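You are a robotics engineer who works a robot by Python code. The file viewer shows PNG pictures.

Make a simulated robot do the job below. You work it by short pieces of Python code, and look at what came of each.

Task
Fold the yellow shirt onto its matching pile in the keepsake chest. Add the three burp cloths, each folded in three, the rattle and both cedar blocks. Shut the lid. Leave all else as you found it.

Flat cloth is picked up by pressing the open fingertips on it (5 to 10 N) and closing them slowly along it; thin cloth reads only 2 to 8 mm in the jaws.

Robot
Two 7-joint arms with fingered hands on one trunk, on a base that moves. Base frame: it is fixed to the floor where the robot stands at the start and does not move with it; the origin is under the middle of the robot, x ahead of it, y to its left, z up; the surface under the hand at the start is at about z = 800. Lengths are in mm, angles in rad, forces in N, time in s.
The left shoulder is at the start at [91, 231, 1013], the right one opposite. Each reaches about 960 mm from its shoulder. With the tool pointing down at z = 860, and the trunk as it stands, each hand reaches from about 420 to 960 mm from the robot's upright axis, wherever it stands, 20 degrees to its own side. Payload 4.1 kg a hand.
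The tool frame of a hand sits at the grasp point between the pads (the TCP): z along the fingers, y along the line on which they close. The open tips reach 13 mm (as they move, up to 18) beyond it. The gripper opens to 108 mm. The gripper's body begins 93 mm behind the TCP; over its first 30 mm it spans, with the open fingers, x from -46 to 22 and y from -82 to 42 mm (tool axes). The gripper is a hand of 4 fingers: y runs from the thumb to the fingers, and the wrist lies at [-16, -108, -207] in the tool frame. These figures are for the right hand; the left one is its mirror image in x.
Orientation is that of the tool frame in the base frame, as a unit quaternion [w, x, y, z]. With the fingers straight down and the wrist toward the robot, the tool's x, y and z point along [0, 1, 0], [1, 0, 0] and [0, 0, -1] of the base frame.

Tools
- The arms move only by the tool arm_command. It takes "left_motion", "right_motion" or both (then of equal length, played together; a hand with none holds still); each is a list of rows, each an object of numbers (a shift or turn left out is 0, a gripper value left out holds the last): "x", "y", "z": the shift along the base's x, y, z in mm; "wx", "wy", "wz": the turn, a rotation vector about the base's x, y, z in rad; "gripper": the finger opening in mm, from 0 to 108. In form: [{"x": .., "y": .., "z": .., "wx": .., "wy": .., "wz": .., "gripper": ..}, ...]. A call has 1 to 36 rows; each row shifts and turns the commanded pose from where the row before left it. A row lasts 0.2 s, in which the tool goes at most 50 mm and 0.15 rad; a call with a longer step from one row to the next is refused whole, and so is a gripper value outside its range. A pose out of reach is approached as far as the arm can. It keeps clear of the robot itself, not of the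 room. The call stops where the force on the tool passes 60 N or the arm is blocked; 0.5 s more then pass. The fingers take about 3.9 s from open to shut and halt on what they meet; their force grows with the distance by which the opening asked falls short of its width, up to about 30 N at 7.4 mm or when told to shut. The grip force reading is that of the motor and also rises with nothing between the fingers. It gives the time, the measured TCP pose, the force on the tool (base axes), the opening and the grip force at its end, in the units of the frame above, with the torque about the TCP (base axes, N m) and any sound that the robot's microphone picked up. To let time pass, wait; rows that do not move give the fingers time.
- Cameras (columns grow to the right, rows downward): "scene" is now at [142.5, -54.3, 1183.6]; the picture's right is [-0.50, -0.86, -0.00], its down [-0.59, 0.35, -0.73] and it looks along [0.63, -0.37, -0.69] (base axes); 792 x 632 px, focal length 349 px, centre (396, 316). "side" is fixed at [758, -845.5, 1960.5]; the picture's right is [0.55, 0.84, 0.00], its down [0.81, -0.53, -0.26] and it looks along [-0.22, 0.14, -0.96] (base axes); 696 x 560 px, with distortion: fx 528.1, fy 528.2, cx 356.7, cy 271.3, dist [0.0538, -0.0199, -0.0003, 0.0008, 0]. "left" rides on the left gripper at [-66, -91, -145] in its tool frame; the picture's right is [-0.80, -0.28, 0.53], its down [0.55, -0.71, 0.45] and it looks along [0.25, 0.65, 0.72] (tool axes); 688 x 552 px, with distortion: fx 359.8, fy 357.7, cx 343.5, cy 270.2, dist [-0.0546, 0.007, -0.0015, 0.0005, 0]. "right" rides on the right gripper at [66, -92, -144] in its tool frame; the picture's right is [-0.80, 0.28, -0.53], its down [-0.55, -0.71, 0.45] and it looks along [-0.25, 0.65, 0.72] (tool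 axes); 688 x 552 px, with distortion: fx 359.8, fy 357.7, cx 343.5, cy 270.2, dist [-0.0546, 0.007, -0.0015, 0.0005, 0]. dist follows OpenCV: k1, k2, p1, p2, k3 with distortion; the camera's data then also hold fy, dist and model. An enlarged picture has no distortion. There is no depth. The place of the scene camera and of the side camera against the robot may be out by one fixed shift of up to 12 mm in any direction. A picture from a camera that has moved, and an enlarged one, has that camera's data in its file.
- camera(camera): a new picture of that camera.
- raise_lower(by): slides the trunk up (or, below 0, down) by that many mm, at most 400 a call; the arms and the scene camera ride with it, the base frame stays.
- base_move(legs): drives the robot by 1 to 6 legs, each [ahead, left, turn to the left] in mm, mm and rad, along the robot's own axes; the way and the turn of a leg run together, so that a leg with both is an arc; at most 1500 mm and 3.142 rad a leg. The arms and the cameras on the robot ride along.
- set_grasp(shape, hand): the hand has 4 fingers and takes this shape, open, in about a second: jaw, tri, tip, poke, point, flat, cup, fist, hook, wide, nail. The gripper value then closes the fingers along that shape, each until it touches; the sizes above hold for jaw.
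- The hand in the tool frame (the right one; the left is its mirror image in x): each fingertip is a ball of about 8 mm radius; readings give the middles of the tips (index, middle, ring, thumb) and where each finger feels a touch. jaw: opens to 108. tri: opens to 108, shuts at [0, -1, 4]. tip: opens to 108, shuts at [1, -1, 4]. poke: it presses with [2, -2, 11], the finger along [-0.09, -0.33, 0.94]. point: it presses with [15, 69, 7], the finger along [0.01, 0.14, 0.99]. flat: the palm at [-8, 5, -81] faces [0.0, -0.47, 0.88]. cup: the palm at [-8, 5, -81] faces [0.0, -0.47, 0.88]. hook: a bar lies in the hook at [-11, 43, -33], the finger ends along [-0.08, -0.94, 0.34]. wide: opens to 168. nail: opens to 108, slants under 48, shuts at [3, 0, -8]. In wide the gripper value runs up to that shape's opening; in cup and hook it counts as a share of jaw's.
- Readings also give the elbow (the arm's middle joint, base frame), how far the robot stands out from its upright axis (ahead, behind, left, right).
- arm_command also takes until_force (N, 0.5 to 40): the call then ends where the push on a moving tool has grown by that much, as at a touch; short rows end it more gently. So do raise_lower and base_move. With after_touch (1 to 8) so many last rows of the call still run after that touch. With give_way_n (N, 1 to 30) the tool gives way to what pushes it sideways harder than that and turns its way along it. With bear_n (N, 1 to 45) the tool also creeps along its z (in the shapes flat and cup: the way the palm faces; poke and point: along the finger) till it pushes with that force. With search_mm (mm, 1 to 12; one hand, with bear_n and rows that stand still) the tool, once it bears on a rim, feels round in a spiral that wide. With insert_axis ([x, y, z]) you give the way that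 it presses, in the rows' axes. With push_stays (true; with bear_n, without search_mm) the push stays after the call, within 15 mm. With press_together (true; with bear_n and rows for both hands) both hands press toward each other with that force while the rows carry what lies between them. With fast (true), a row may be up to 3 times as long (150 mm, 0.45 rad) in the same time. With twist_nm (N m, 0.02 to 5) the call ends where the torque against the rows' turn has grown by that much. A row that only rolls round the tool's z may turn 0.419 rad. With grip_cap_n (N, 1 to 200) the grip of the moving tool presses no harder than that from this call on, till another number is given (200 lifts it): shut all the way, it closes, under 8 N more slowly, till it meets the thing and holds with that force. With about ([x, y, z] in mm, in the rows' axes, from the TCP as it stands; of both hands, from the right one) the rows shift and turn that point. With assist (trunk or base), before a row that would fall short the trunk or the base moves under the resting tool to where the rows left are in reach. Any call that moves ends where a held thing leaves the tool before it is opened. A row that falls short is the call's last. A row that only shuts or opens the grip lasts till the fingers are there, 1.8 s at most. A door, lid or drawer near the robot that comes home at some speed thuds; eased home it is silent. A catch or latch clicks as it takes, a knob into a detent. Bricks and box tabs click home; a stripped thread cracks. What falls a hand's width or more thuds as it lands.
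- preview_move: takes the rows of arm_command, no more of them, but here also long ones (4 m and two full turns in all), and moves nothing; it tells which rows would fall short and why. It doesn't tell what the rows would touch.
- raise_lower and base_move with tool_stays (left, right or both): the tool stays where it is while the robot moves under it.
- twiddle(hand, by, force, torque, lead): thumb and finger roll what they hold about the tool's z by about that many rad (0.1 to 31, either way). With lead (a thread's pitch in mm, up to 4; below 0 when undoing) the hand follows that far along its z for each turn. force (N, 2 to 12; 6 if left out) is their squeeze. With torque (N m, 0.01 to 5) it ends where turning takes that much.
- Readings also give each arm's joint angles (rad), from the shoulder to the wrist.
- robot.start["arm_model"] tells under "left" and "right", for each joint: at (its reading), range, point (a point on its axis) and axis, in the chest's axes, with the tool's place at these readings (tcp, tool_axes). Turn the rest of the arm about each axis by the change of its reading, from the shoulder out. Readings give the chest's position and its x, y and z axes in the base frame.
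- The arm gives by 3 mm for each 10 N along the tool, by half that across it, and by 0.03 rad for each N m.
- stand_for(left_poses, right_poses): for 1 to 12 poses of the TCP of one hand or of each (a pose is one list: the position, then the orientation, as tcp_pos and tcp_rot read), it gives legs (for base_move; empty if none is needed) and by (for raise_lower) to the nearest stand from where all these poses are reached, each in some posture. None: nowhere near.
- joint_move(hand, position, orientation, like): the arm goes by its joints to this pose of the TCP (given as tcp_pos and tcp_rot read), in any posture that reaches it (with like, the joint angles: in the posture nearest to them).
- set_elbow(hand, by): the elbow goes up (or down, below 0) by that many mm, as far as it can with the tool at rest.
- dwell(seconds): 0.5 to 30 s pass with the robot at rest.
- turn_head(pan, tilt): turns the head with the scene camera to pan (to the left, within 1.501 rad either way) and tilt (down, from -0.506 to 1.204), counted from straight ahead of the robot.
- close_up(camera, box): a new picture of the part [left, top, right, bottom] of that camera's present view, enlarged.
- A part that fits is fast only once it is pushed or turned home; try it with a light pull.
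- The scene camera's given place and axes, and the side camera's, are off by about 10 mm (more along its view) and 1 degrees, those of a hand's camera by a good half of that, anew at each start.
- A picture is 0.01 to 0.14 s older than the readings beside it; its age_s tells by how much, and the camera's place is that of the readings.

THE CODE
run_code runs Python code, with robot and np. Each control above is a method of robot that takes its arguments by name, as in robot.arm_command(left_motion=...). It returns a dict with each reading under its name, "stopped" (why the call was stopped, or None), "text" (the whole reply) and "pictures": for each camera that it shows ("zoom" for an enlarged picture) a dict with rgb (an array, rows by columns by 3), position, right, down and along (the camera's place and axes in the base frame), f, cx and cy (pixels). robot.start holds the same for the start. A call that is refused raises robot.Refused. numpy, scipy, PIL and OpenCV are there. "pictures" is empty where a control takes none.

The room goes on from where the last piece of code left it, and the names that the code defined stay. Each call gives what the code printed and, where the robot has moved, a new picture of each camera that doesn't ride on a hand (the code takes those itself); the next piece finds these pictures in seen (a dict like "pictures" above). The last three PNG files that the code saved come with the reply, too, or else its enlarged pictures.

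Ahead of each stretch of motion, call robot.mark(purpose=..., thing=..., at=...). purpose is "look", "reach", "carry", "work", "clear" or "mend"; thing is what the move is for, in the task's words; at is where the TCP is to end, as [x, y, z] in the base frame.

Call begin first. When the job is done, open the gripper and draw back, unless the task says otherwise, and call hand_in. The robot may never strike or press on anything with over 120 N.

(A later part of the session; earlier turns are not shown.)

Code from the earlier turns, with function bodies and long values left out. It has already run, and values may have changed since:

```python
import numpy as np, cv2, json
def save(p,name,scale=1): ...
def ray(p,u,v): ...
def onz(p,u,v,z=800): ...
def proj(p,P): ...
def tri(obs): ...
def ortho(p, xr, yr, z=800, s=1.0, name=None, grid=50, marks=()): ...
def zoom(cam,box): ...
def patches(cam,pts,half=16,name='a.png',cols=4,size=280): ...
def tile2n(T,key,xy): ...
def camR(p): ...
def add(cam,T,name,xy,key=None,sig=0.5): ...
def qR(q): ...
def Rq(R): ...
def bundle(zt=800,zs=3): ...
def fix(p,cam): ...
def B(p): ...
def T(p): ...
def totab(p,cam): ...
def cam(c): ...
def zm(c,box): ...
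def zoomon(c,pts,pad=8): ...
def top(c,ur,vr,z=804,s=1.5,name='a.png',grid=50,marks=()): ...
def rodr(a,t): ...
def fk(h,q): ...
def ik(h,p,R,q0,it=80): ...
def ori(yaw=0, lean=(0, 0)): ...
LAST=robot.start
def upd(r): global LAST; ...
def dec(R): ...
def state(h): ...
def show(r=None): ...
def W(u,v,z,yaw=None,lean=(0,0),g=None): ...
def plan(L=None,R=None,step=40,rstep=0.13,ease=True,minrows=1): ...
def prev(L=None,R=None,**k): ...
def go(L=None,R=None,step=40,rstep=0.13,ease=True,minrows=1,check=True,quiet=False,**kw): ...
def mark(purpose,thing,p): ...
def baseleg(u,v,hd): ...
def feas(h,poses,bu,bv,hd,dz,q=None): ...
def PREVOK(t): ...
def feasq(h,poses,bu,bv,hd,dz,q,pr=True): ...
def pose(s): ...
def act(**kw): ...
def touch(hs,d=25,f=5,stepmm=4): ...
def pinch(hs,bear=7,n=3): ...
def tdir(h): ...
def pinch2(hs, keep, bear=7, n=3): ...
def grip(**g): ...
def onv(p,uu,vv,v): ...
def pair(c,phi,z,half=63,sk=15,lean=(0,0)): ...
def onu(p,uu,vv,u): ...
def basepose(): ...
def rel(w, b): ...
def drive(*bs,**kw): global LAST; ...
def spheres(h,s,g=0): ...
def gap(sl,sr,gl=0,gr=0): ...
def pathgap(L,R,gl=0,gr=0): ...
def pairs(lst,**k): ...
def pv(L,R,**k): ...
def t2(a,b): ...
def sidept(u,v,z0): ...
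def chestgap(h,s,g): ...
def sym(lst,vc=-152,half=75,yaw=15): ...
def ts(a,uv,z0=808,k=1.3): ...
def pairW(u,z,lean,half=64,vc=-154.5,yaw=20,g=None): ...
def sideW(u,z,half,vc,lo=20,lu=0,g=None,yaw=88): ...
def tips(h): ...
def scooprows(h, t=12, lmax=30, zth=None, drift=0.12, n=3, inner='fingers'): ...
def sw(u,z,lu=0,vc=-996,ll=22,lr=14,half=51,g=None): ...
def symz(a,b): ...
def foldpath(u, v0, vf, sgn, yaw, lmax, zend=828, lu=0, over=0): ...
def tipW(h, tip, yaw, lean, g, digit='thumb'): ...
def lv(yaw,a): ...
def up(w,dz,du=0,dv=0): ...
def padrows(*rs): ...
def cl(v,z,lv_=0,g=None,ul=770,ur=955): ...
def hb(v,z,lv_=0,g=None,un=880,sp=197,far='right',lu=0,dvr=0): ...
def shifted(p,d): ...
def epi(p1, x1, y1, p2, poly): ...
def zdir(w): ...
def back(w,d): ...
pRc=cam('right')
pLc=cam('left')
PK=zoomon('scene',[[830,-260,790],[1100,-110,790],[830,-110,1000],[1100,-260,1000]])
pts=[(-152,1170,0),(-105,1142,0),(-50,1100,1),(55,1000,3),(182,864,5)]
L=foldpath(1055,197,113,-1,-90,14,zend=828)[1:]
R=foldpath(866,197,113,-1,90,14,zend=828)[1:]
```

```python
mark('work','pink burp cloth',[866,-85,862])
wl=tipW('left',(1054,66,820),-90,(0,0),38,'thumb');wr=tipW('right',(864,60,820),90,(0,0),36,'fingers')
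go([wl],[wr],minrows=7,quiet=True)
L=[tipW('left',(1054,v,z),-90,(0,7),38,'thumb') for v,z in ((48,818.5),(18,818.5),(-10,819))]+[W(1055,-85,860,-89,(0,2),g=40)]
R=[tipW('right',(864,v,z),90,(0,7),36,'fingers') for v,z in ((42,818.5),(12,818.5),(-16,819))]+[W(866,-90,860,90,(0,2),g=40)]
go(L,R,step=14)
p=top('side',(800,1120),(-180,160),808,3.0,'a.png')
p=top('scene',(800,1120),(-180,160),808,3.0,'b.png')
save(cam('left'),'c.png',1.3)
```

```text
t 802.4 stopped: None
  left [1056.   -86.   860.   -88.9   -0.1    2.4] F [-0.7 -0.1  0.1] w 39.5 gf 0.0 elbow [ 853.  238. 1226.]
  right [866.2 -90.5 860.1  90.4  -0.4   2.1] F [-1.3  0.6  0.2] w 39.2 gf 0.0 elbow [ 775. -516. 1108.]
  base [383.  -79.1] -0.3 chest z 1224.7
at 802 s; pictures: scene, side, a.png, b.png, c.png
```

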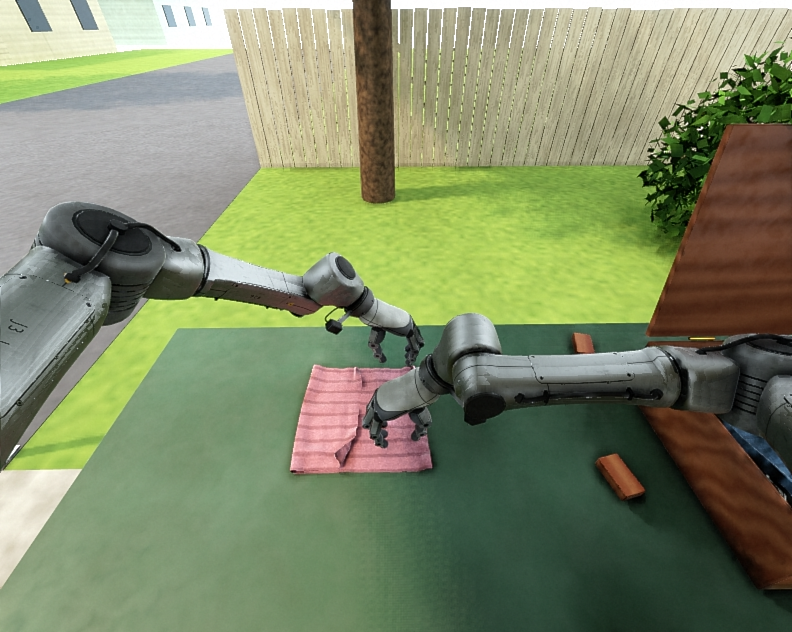

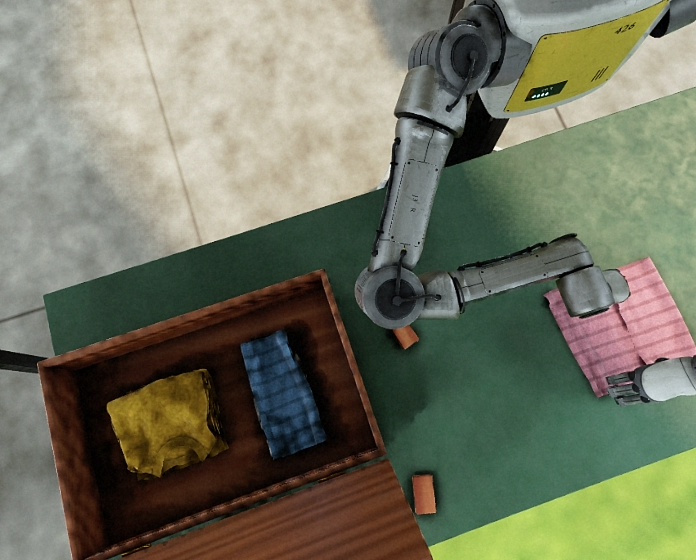

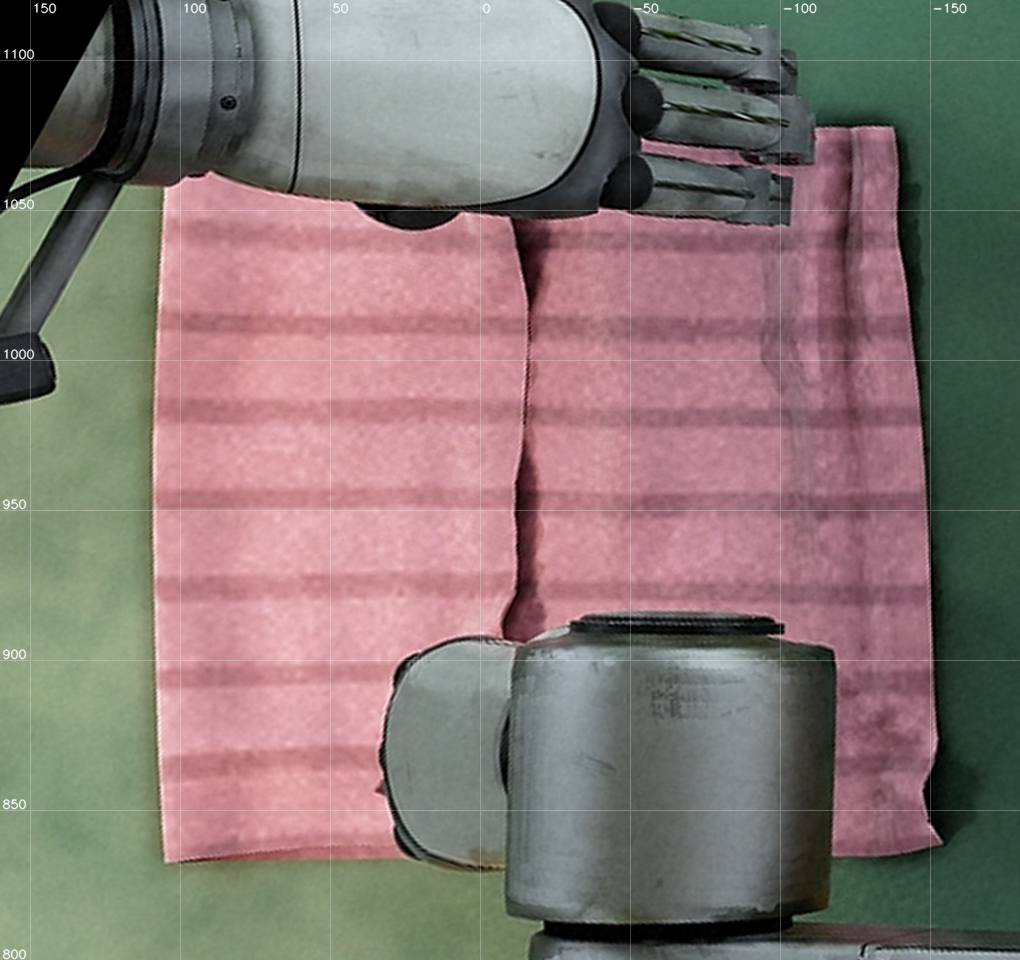

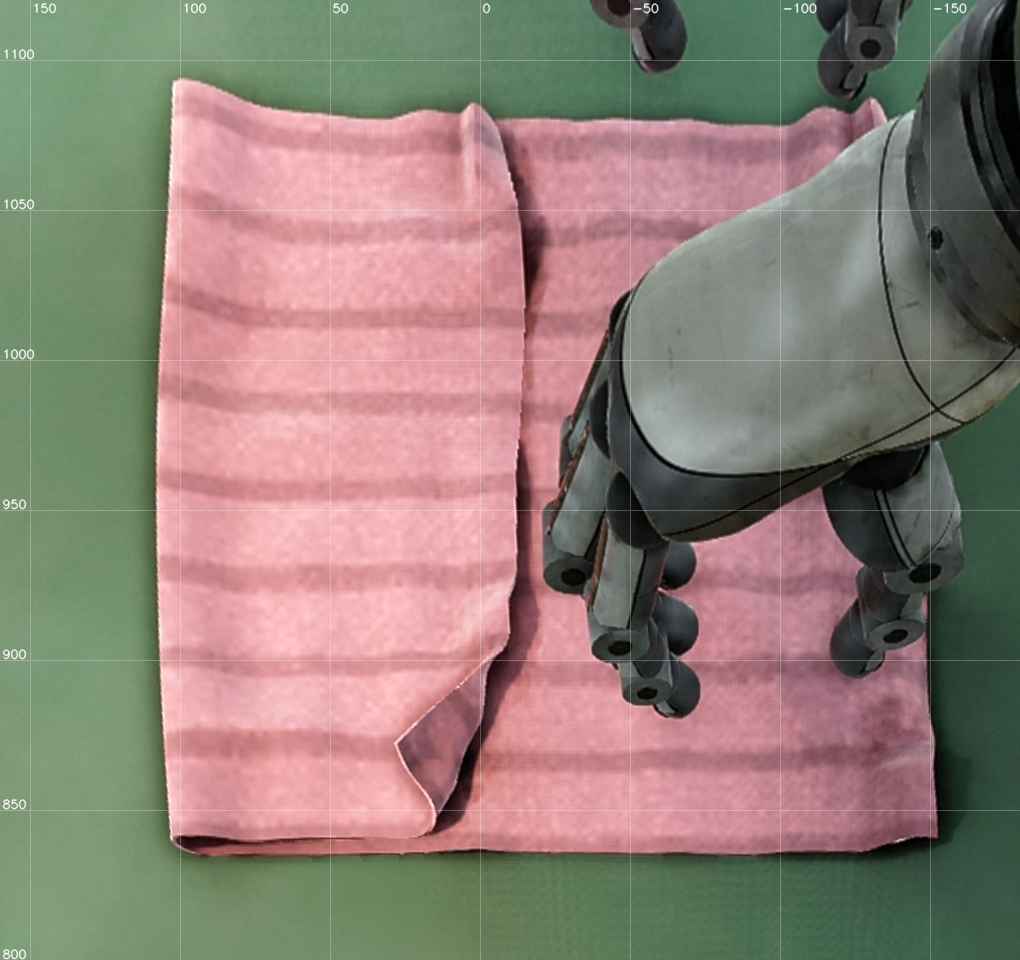

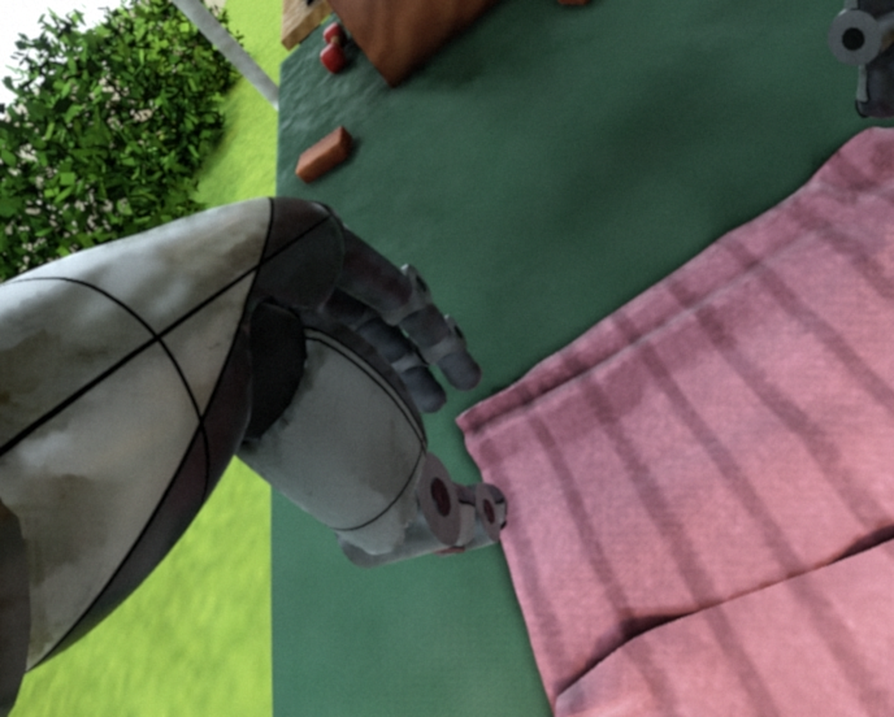

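```python
mark('mend','pink burp cloth',[852,-110,850])
a1=tipW('right',(866,48,818.5),84,(0,7),40,'fingers')
go(None,[up(a1,36,0,-30),up(a1,14,0,0),a1],step=26,quiet=True)
R=[tipW('right',(855,18,816.5),84,(0,7),40,'fingers'),tipW('right',(842,-18,815.5),84,(0,7),40,'fingers'),W(858,-110,850,90,(0,2))]
go(None,R,step=14)
p=top('scene',(800,1120),(-180,160),808,3.0,'b.png')
pRc=cam('right');ortho(pRc,(800,1120),(-180,60),806,3.0,'a.png',50,())
pLc=cam('left');ortho(pLc,(800,1120),(-180,60),806,3.0,'c.png',50,())
```

```text
t 807.2 stopped: None
  left [1056.   -86.   859.9  -88.9   -0.1    2.4] F [-0.7 -0.4  0. ] w 39.5 gf 0.1 elbow [ 853.  238. 1226.]
  right [ 858.4 -110.9  850.8   90.1   -0.3    2.2] F [-0.7  1.  -0.5] w 39.4 gf 0.1 elbow [ 765. -534. 1114.]
  base [383.  -79.1] -0.3 chest z 1224.8
at 807 s; pictures: scene, side, b.png, a.png, c.png
```

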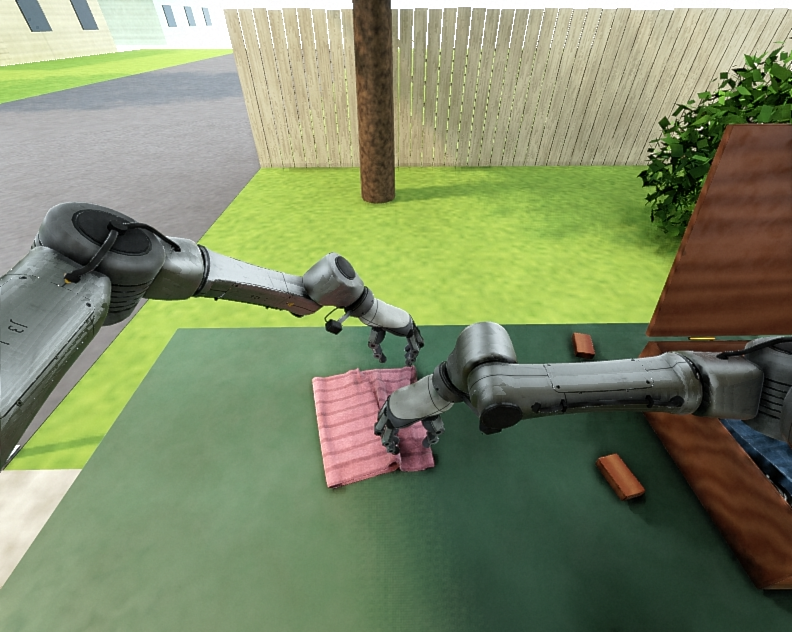

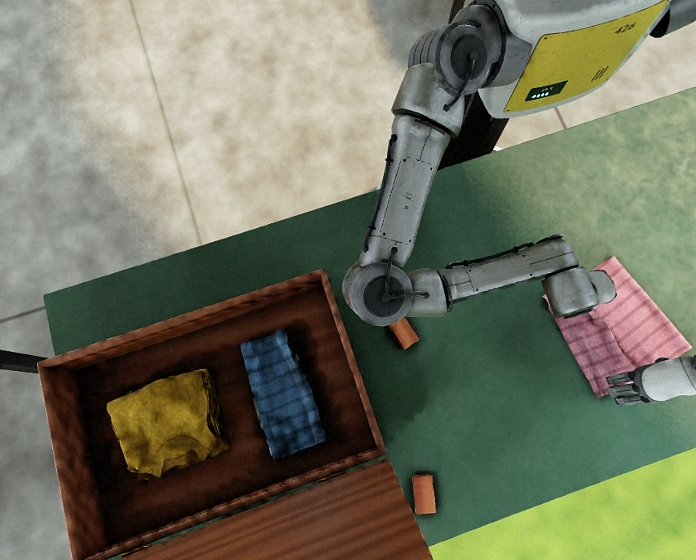

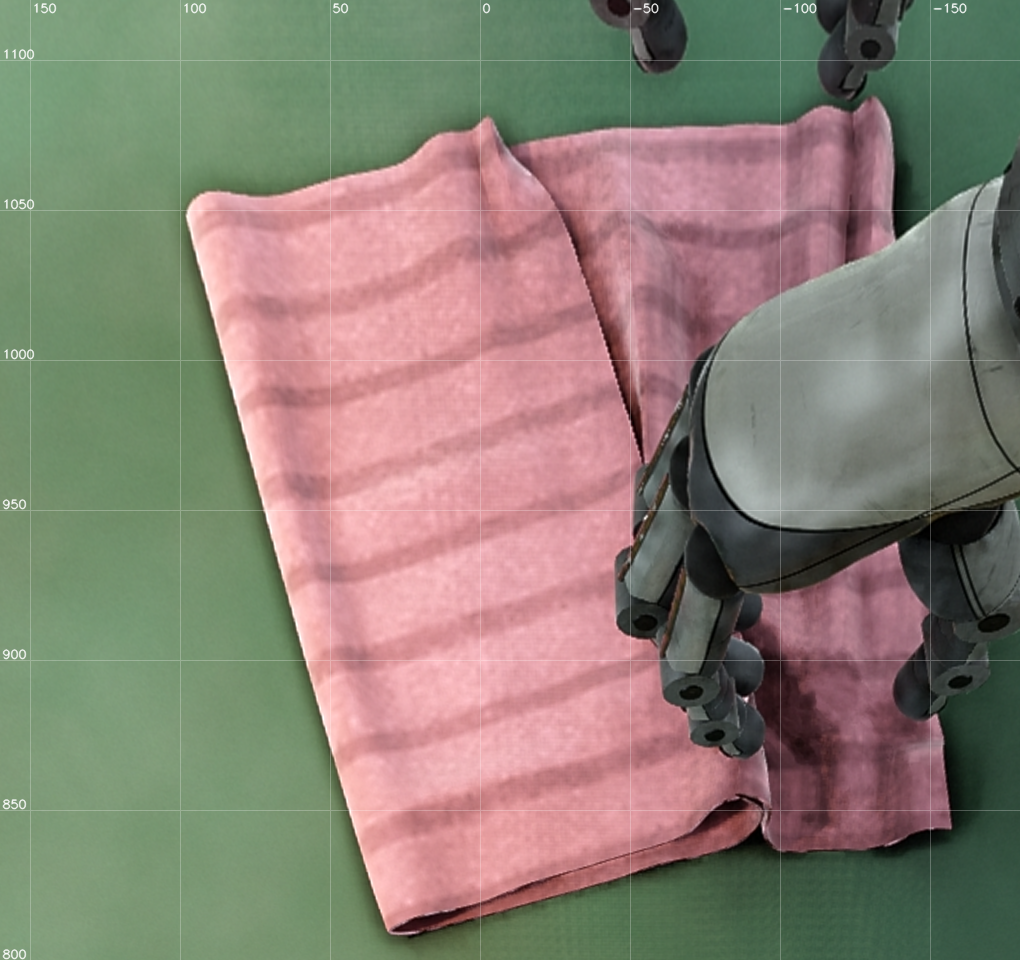

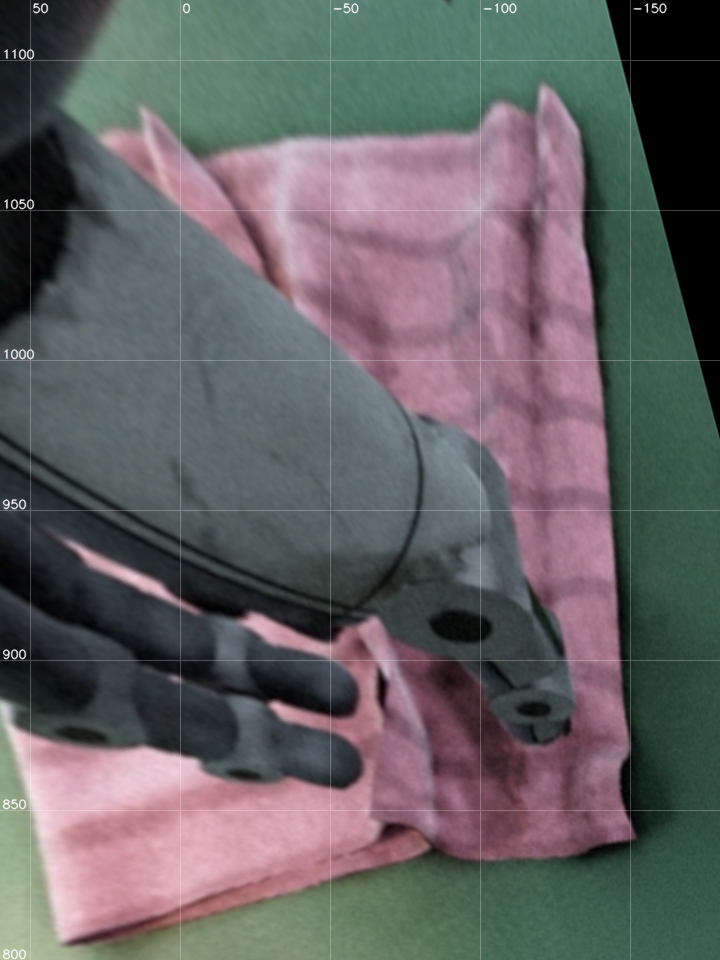

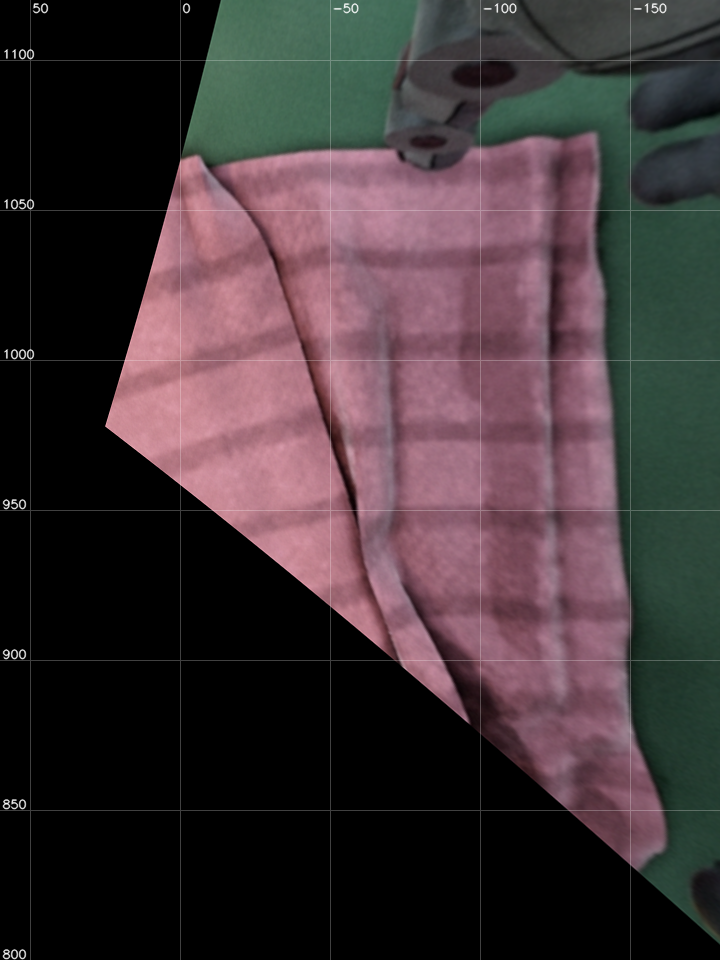

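```python
import inspect
print(state('left'),state('right'))
top('side',(740,1160),(-260,160),803,2.2,'a.png')
top('scene',(740,1160),(-260,160),803,2.2,'b.png')
```

```text
[1056.00063581  -86.04799337  859.9         -88.85356566   -0.10470614    2.41471668] [ 858.43889906 -110.89412328  850.8          90.10887971   -0.28052536    2.15861601]
at 807 s; pictures: a.png, b.png
```

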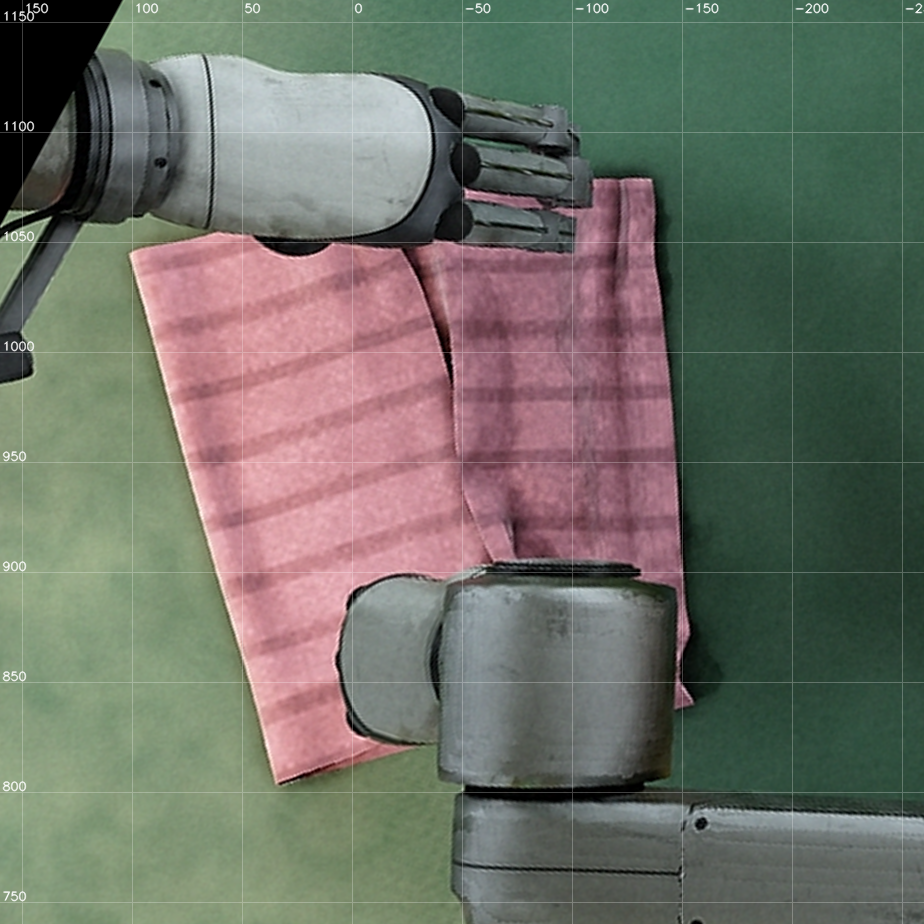

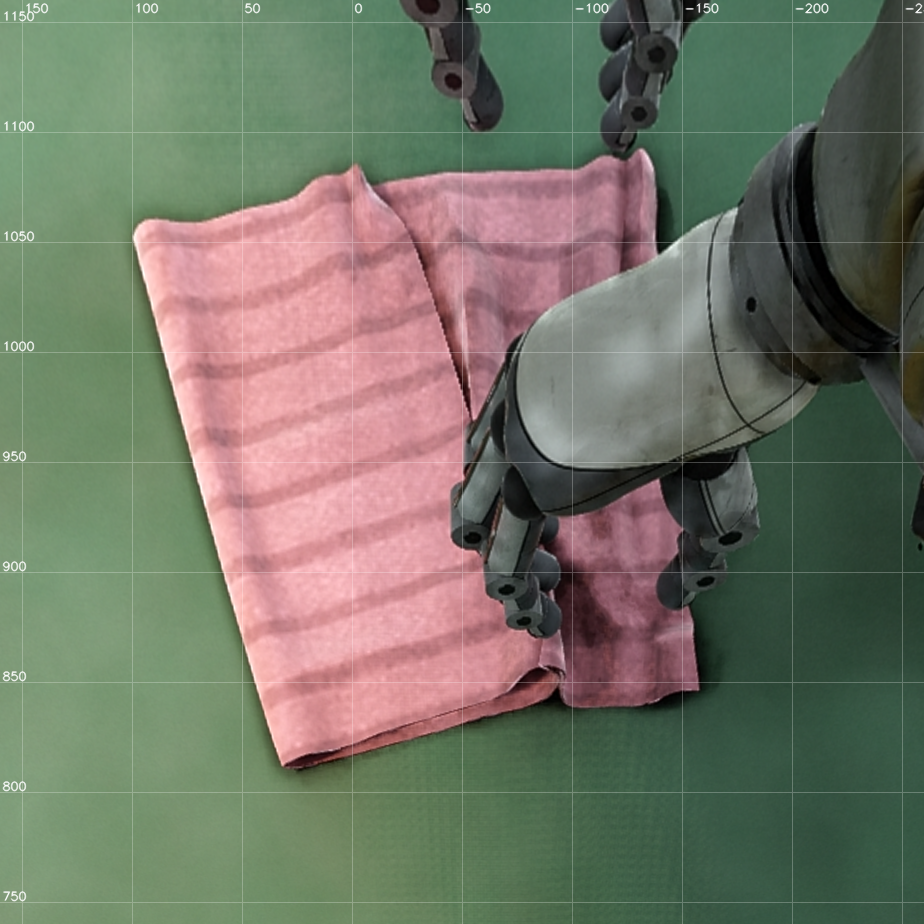

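```python
pL=cam('left');pR=cam('right')
save(pL,'a.png',1.4);save(pR,'b.png',1.4)
```

```text
at 807 s; pictures: a.png, b.png
```

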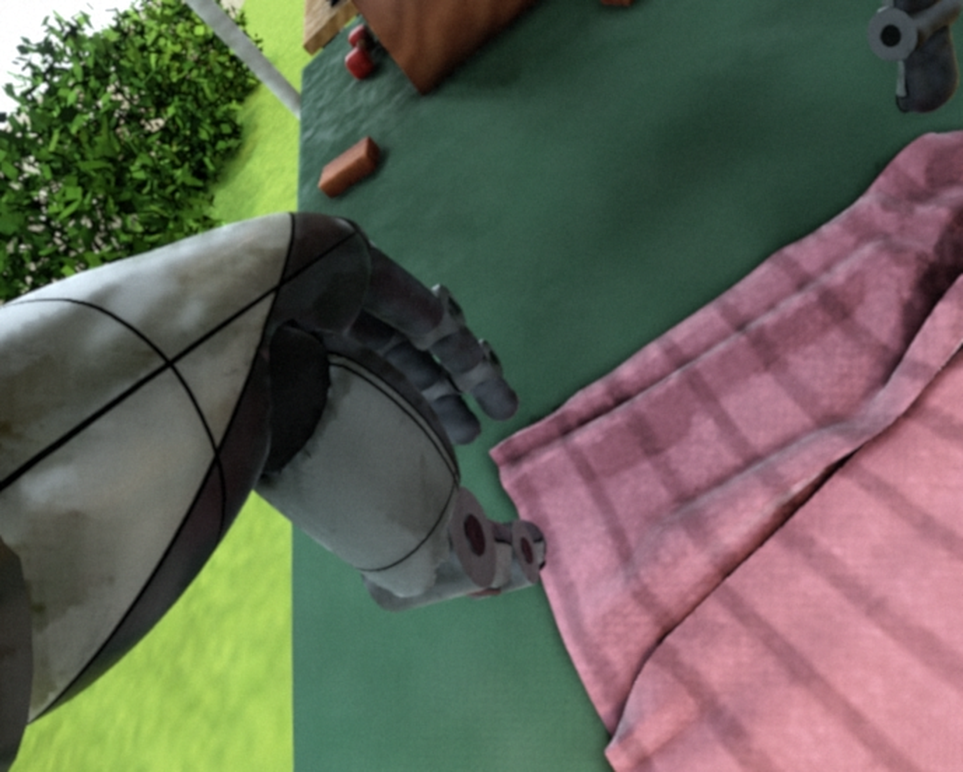

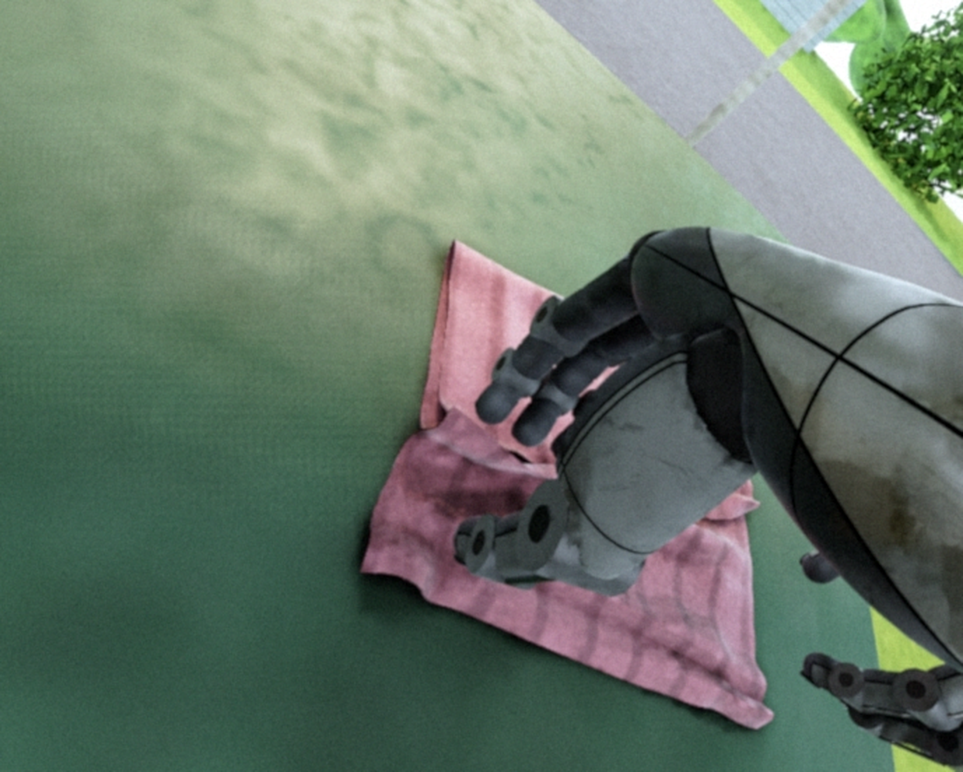

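```python
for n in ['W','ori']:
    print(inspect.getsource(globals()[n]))
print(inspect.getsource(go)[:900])
zR=zm('right',[240,240,460,460]);save(zR,'a.png',1.3)
ortho(pR,(780,1120),(-220,40),803,2.8,'b.png',grid=20)
ortho(pL,(780,1120),(-220,40),803,2.8,'c.png',grid=20)
```

```text
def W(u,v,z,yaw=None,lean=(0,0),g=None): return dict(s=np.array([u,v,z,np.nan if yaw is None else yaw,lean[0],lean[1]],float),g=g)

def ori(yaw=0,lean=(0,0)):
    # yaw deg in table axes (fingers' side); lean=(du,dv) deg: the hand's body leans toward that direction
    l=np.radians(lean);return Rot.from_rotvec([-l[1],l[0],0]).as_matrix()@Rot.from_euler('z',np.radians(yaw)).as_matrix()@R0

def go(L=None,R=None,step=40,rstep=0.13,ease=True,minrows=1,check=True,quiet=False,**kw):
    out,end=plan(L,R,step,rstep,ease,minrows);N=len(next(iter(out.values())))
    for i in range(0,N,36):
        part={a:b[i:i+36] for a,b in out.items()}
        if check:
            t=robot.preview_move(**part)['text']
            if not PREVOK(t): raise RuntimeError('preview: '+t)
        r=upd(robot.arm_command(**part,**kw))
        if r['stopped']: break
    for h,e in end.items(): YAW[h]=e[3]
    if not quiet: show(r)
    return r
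at 807 s; pictures: a.png, b.png, c.png
```

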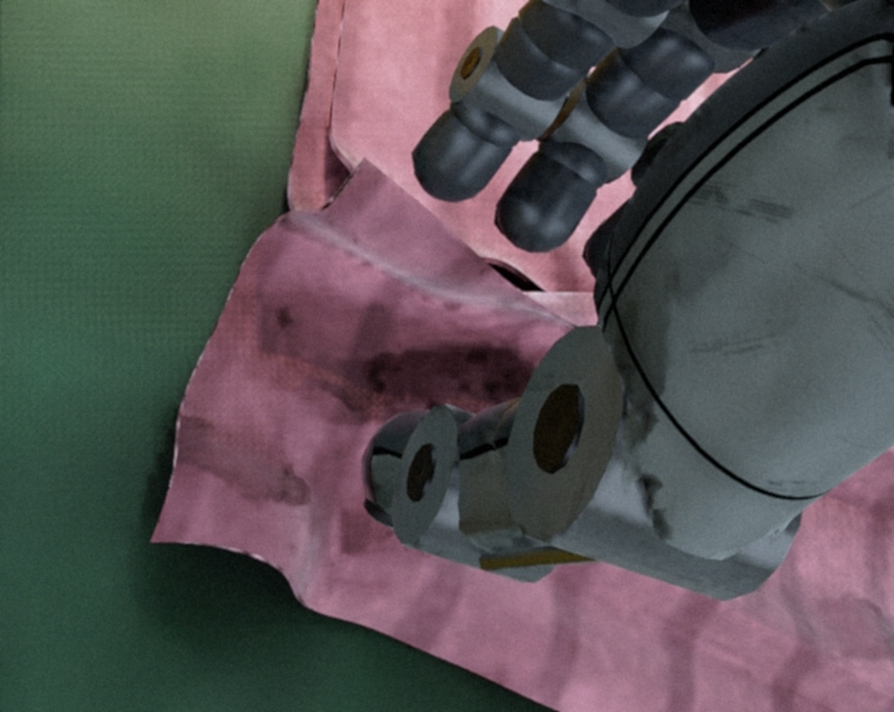

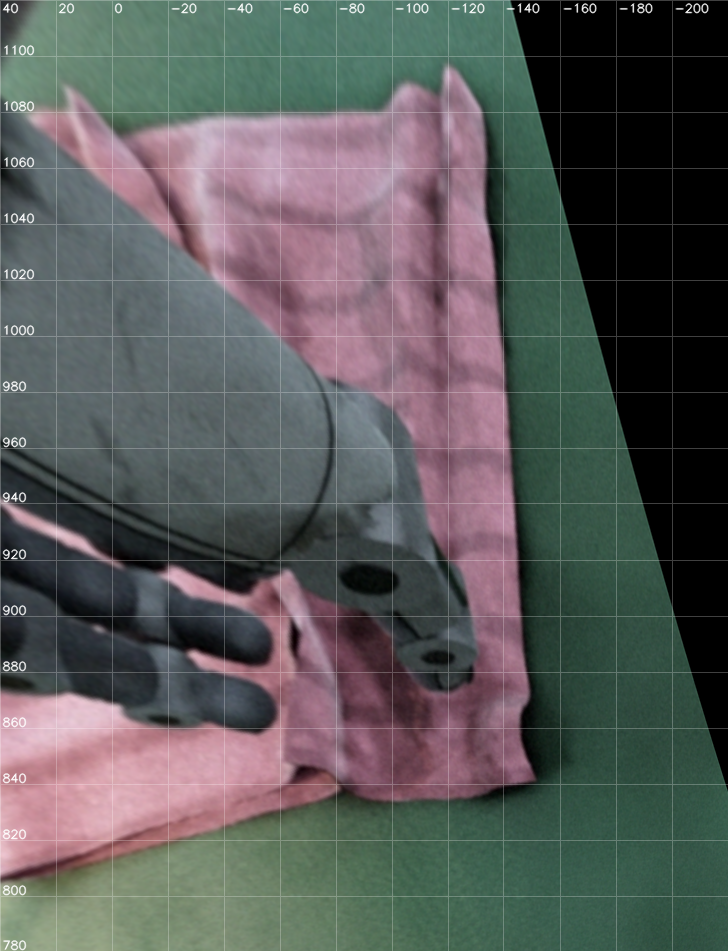

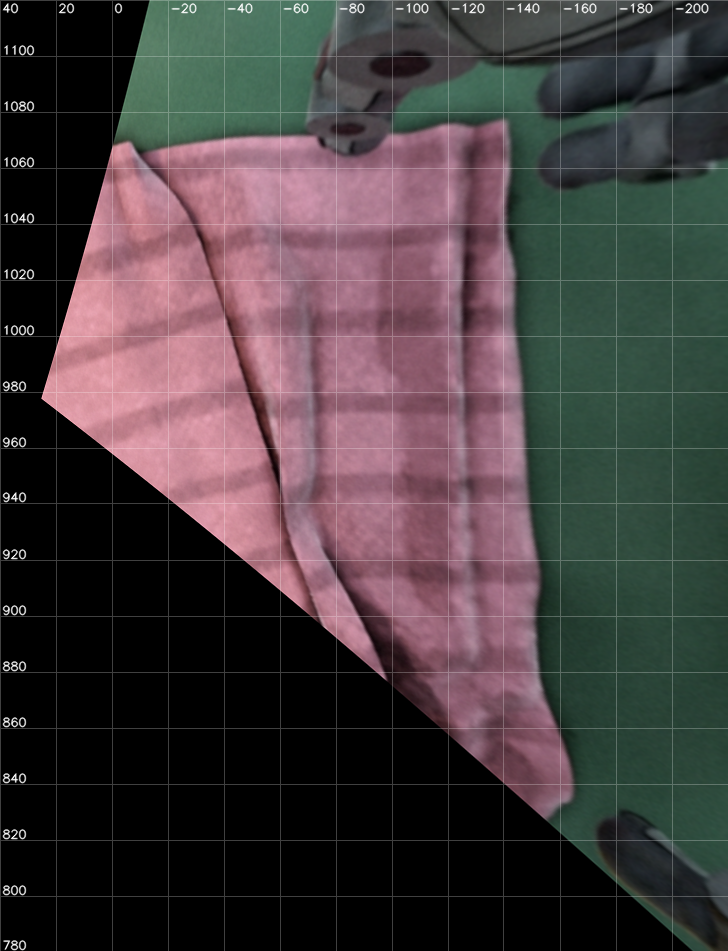

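```python
wl=tipW('left',(1052,-148.5,824),-89,lv(-89,0.7),40,'fingers')
wr=tipW('right',(863,-161,824),90,lv(90,-0.7),39,'thumb')
print(wl,wr)
mark('reach','pink burp cloth',wl['s']-[0,0,14,0,0,0])
go(L=[up(wl,18,0,2),wl],R=[up(wr,14,0,2),wr],step=25)
print(tips('left'),tips('right'))
pL=cam('left');pR=cam('right')
save(zm('left',[250,220,470,440]),'a.png',1.1);save(zm('right',[230,220,450,440]),'b.png',1.1)
```

```text
{'s': array([1051.51211535, -120.54910686,  827.84181482,  -89.        ,    0.01221668,   -0.69989339]), 'g': 40} {'s': array([ 863.        , -133.54481184,  827.83570632,   90.        ,   -0.        ,   -0.7       ]), 'g': 39}
t 809.0 stopped: None
  left [1051.6 -119.7  828.3  -88.9    0.    -0.9] F [ 0.5 -1.7  1.8] w 39.5 gf 0.1 elbow [ 859.  194. 1210.]
  right [ 863.4 -133.   827.1   90.1    0.1   -0.8] F [-1.9  0.1  1.9] w 39.4 gf 0.1 elbow [ 746. -554. 1107.]
  base [383.  -79.2] -0.3 chest z 1224.8
[[1042.9 -147.7  823.9]
 [1062.3 -148.3  824. ]
 [1079.  -146.8  828. ]
 [1052.4  -91.7  826.1]] [[ 853.8 -106.   821.9]
 [ 873.5 -105.6  823.1]
 [ 891.9 -104.3  827.3]
 [ 865.3 -160.8  823.6]]
at 809 s; pictures: scene, side, a.png, b.png
```

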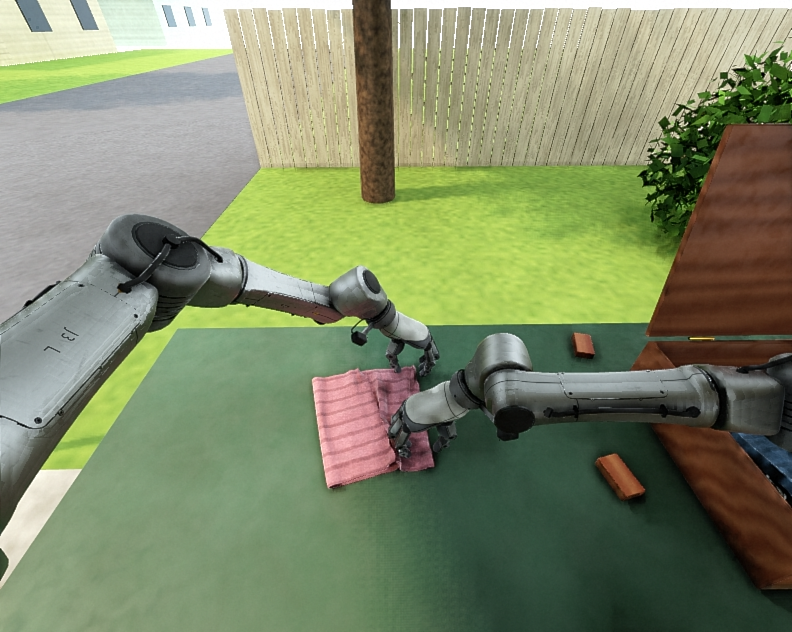

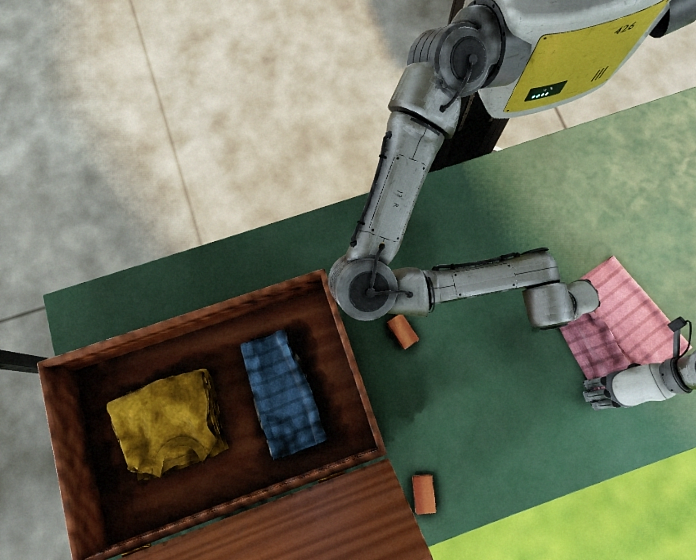

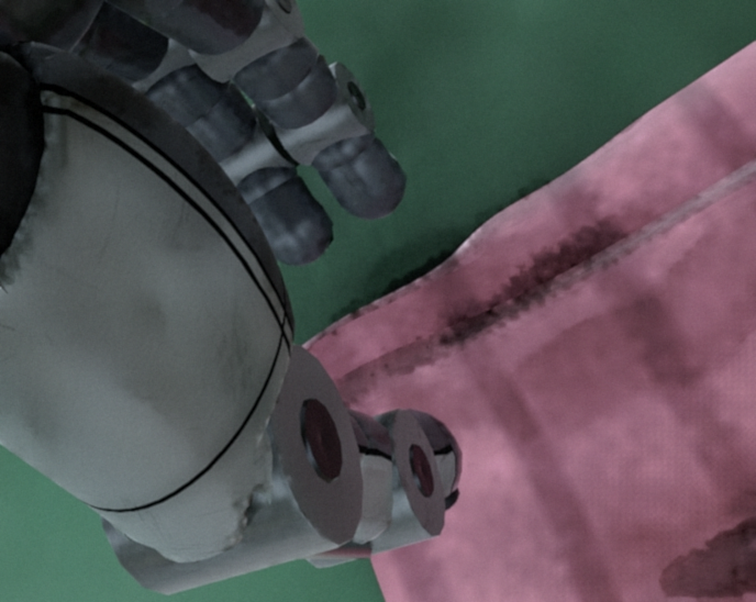

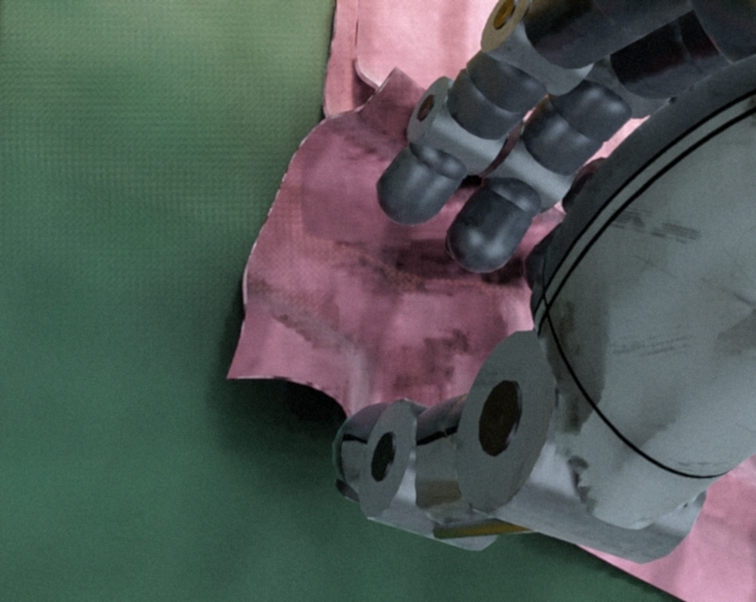

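```python
touch(['left','right'],d=20)
print(tips('left'),tips('right'))
pinch2(['left','right'],{'left':-0.65,'right':0.65},bear=8)
print(tips('left'),tips('right'))
pL=cam('left');pR=cam('right')
save(zm('left',[250,220,470,440]),'a.png',1.1);save(zm('right',[230,220,450,440]),'b.png',1.1)
```

```text
t 810.6 stopped: stopped in row 5 (right hand): the force on the tool changed by as much as was asked; the commanded pose now lies on the row's line, as far along as the tool got
  left [1050.9 -120.3  814.3  -88.9    0.1   -0.8] F [ 0.6 -1.5  2.9] w 39.7 gf 0.1 elbow [ 857.  192. 1198.]
  right [ 863.2 -132.2  813.6   90.1    0.1   -0.9] F [-2.1  0.7  1. ] w 39.2 gf 0.0 elbow [ 746. -551. 1102.]
  base [383.  -79.1] -0.3 chest z 1225.0
  ! left_touch: [[-12.5, 29.2, 12.9], -, -, -]
[[1042.3 -148.3  810. ]
 [1061.6 -148.9  810.1]
 [1078.4 -147.4  814. ]
 [1051.8  -92.3  812. ]] [[ 853.6 -105.2  808.4]
 [ 873.3 -104.8  809.6]
 [ 891.7 -103.5  813.9]
 [ 865.2 -159.3  809.8]]
t 813.5 stopped: None
  left [1051.3 -107.4  814.3  -88.9    0.    -0.9] F [-0.2 -1.   8.1] w 0.0 gf 19.9 elbow [ 857.  202. 1199.]
  right [ 864.  -120.8  814.3   90.1   -0.    -0.6] F [-1.4 -1.6  8. ] w 0.0 gf 19.5 elbow [ 752. -541. 1097.]
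  base [383.  -79.1] -0.3 chest z 1225.0
  ! left_touch: [-, [13.7, 1.6, 13.7], -, -]
  ! right_touch: [-, -, -, [4.5, -16.8, 14.4]]
left [[-11.0, 2.1, 4.2], [9.7, 4.3, 5.5], [27.2, 0.8, 1.3], [-1.1, -9.9, 4.1]] [None, [13.7, 1.6, 13.7], None, None]
right [[10.1, -0.5, 3.6], [-10.9, 1.3, 3.7], [-27.4, 1.4, -0.4], [-0.2, -13.0, 4.5]] [None, None, None, [4.5, -16.8, 14.4]]
[[1040.3 -109.7  810.1]
 [1061.1 -111.5  808.7]
 [1078.5 -107.7  813. ]
 [1050.   -97.5  810.4]] [[ 853.9 -121.3  810.7]
 [ 874.9 -119.4  810.6]
 [ 891.4 -119.4  814.7]
 [ 864.3 -133.8  809.7]]
at 814 s; pictures: scene, side, a.png, b.png
```

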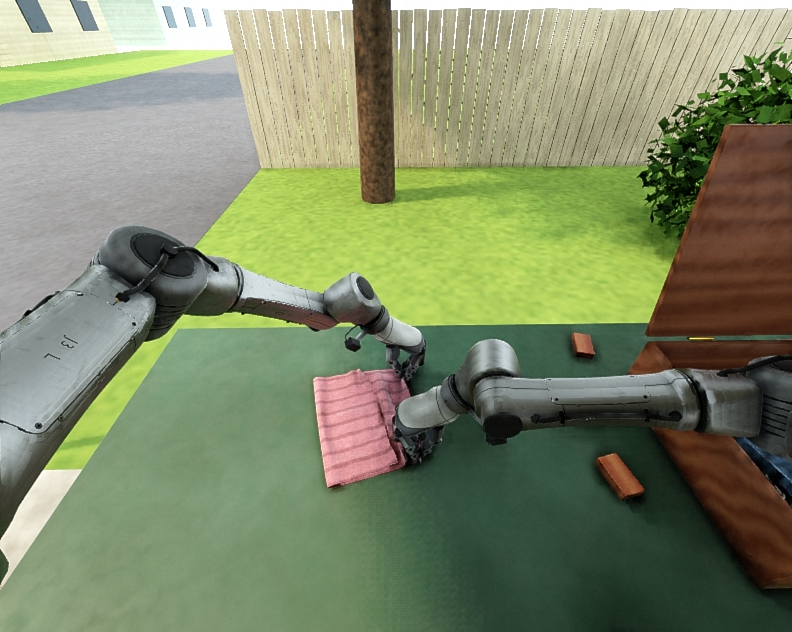

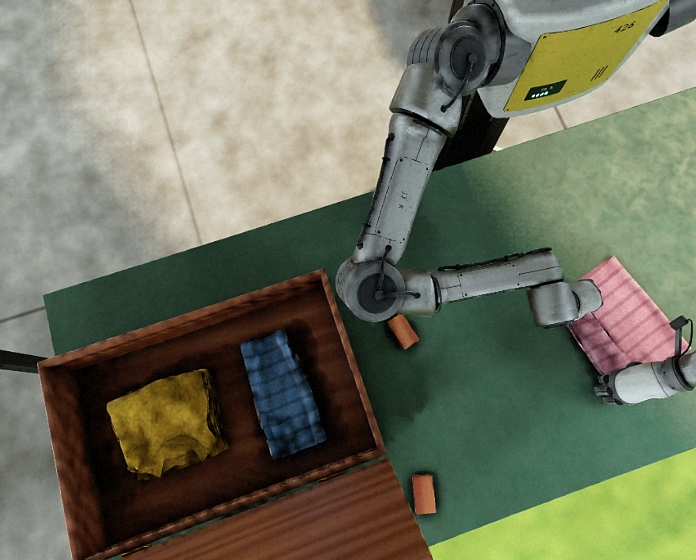

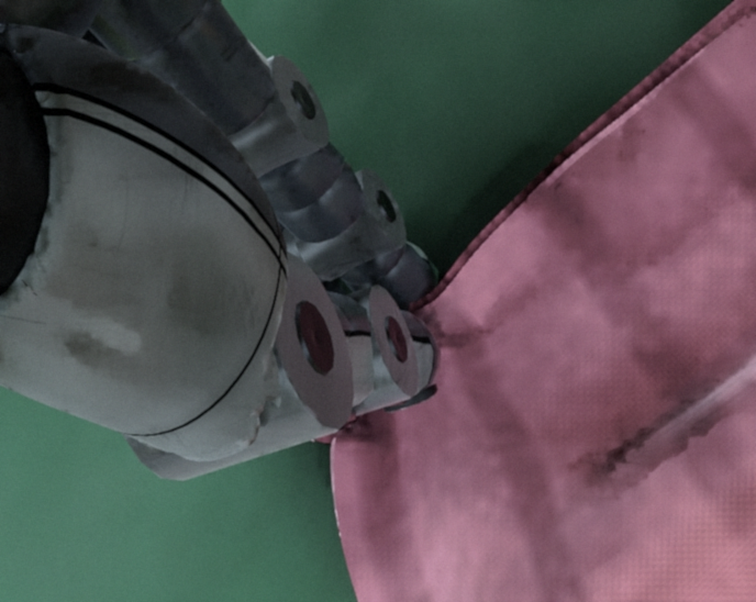

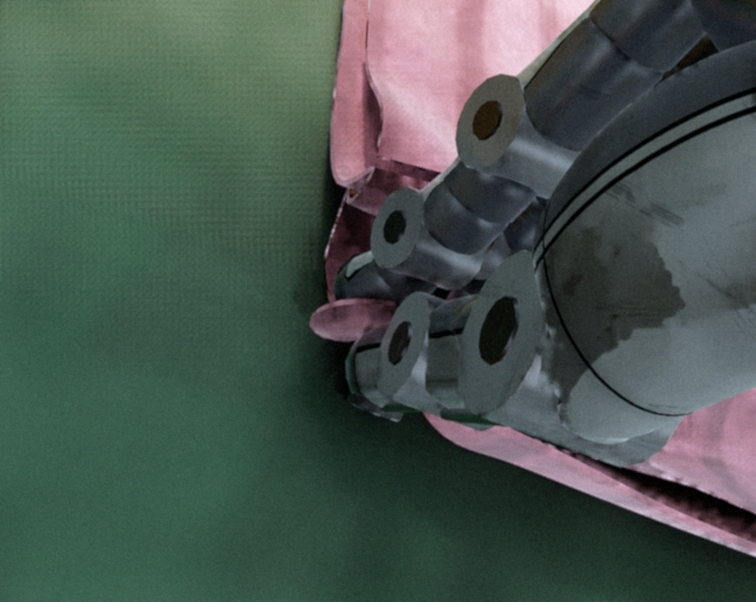

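```python
mark('work','pink burp cloth',[1050,-175,834])
go(L=[W(1050,-112,828,-89,(0,0)),W(1049,-160,836,-89,(0,-2))],R=[W(866,-125,828,90,(0,0)),W(867,-176,836,90,(0,-2))],step=18)
top('side',(740,1160),(-280,140),803,2.0,'a.png')
top('scene',(740,1160),(-280,140),803,2.0,'b.png')
pL=cam('left');pR=cam('right')
save(zm('right',[200,160,480,440]),'c.png',1.1)
```

```text
t 816.0 stopped: None
  left [1048.3 -159.1  833.1  -89.2   -0.2   -2. ] F [ 0.6 -2.   1.8] w 0.0 gf 19.8 elbow [ 861.  160. 1214.]
  right [ 866.3 -176.   833.6   89.8    0.1   -2.1] F [-2.8  0.9 -0.9] w 0.0 gf 19.7 elbow [ 726. -586. 1131.]
  base [383.  -79.1] -0.3 chest z 1225.0
at 818 s; pictures: scene, side, a.png, b.png, c.png
```

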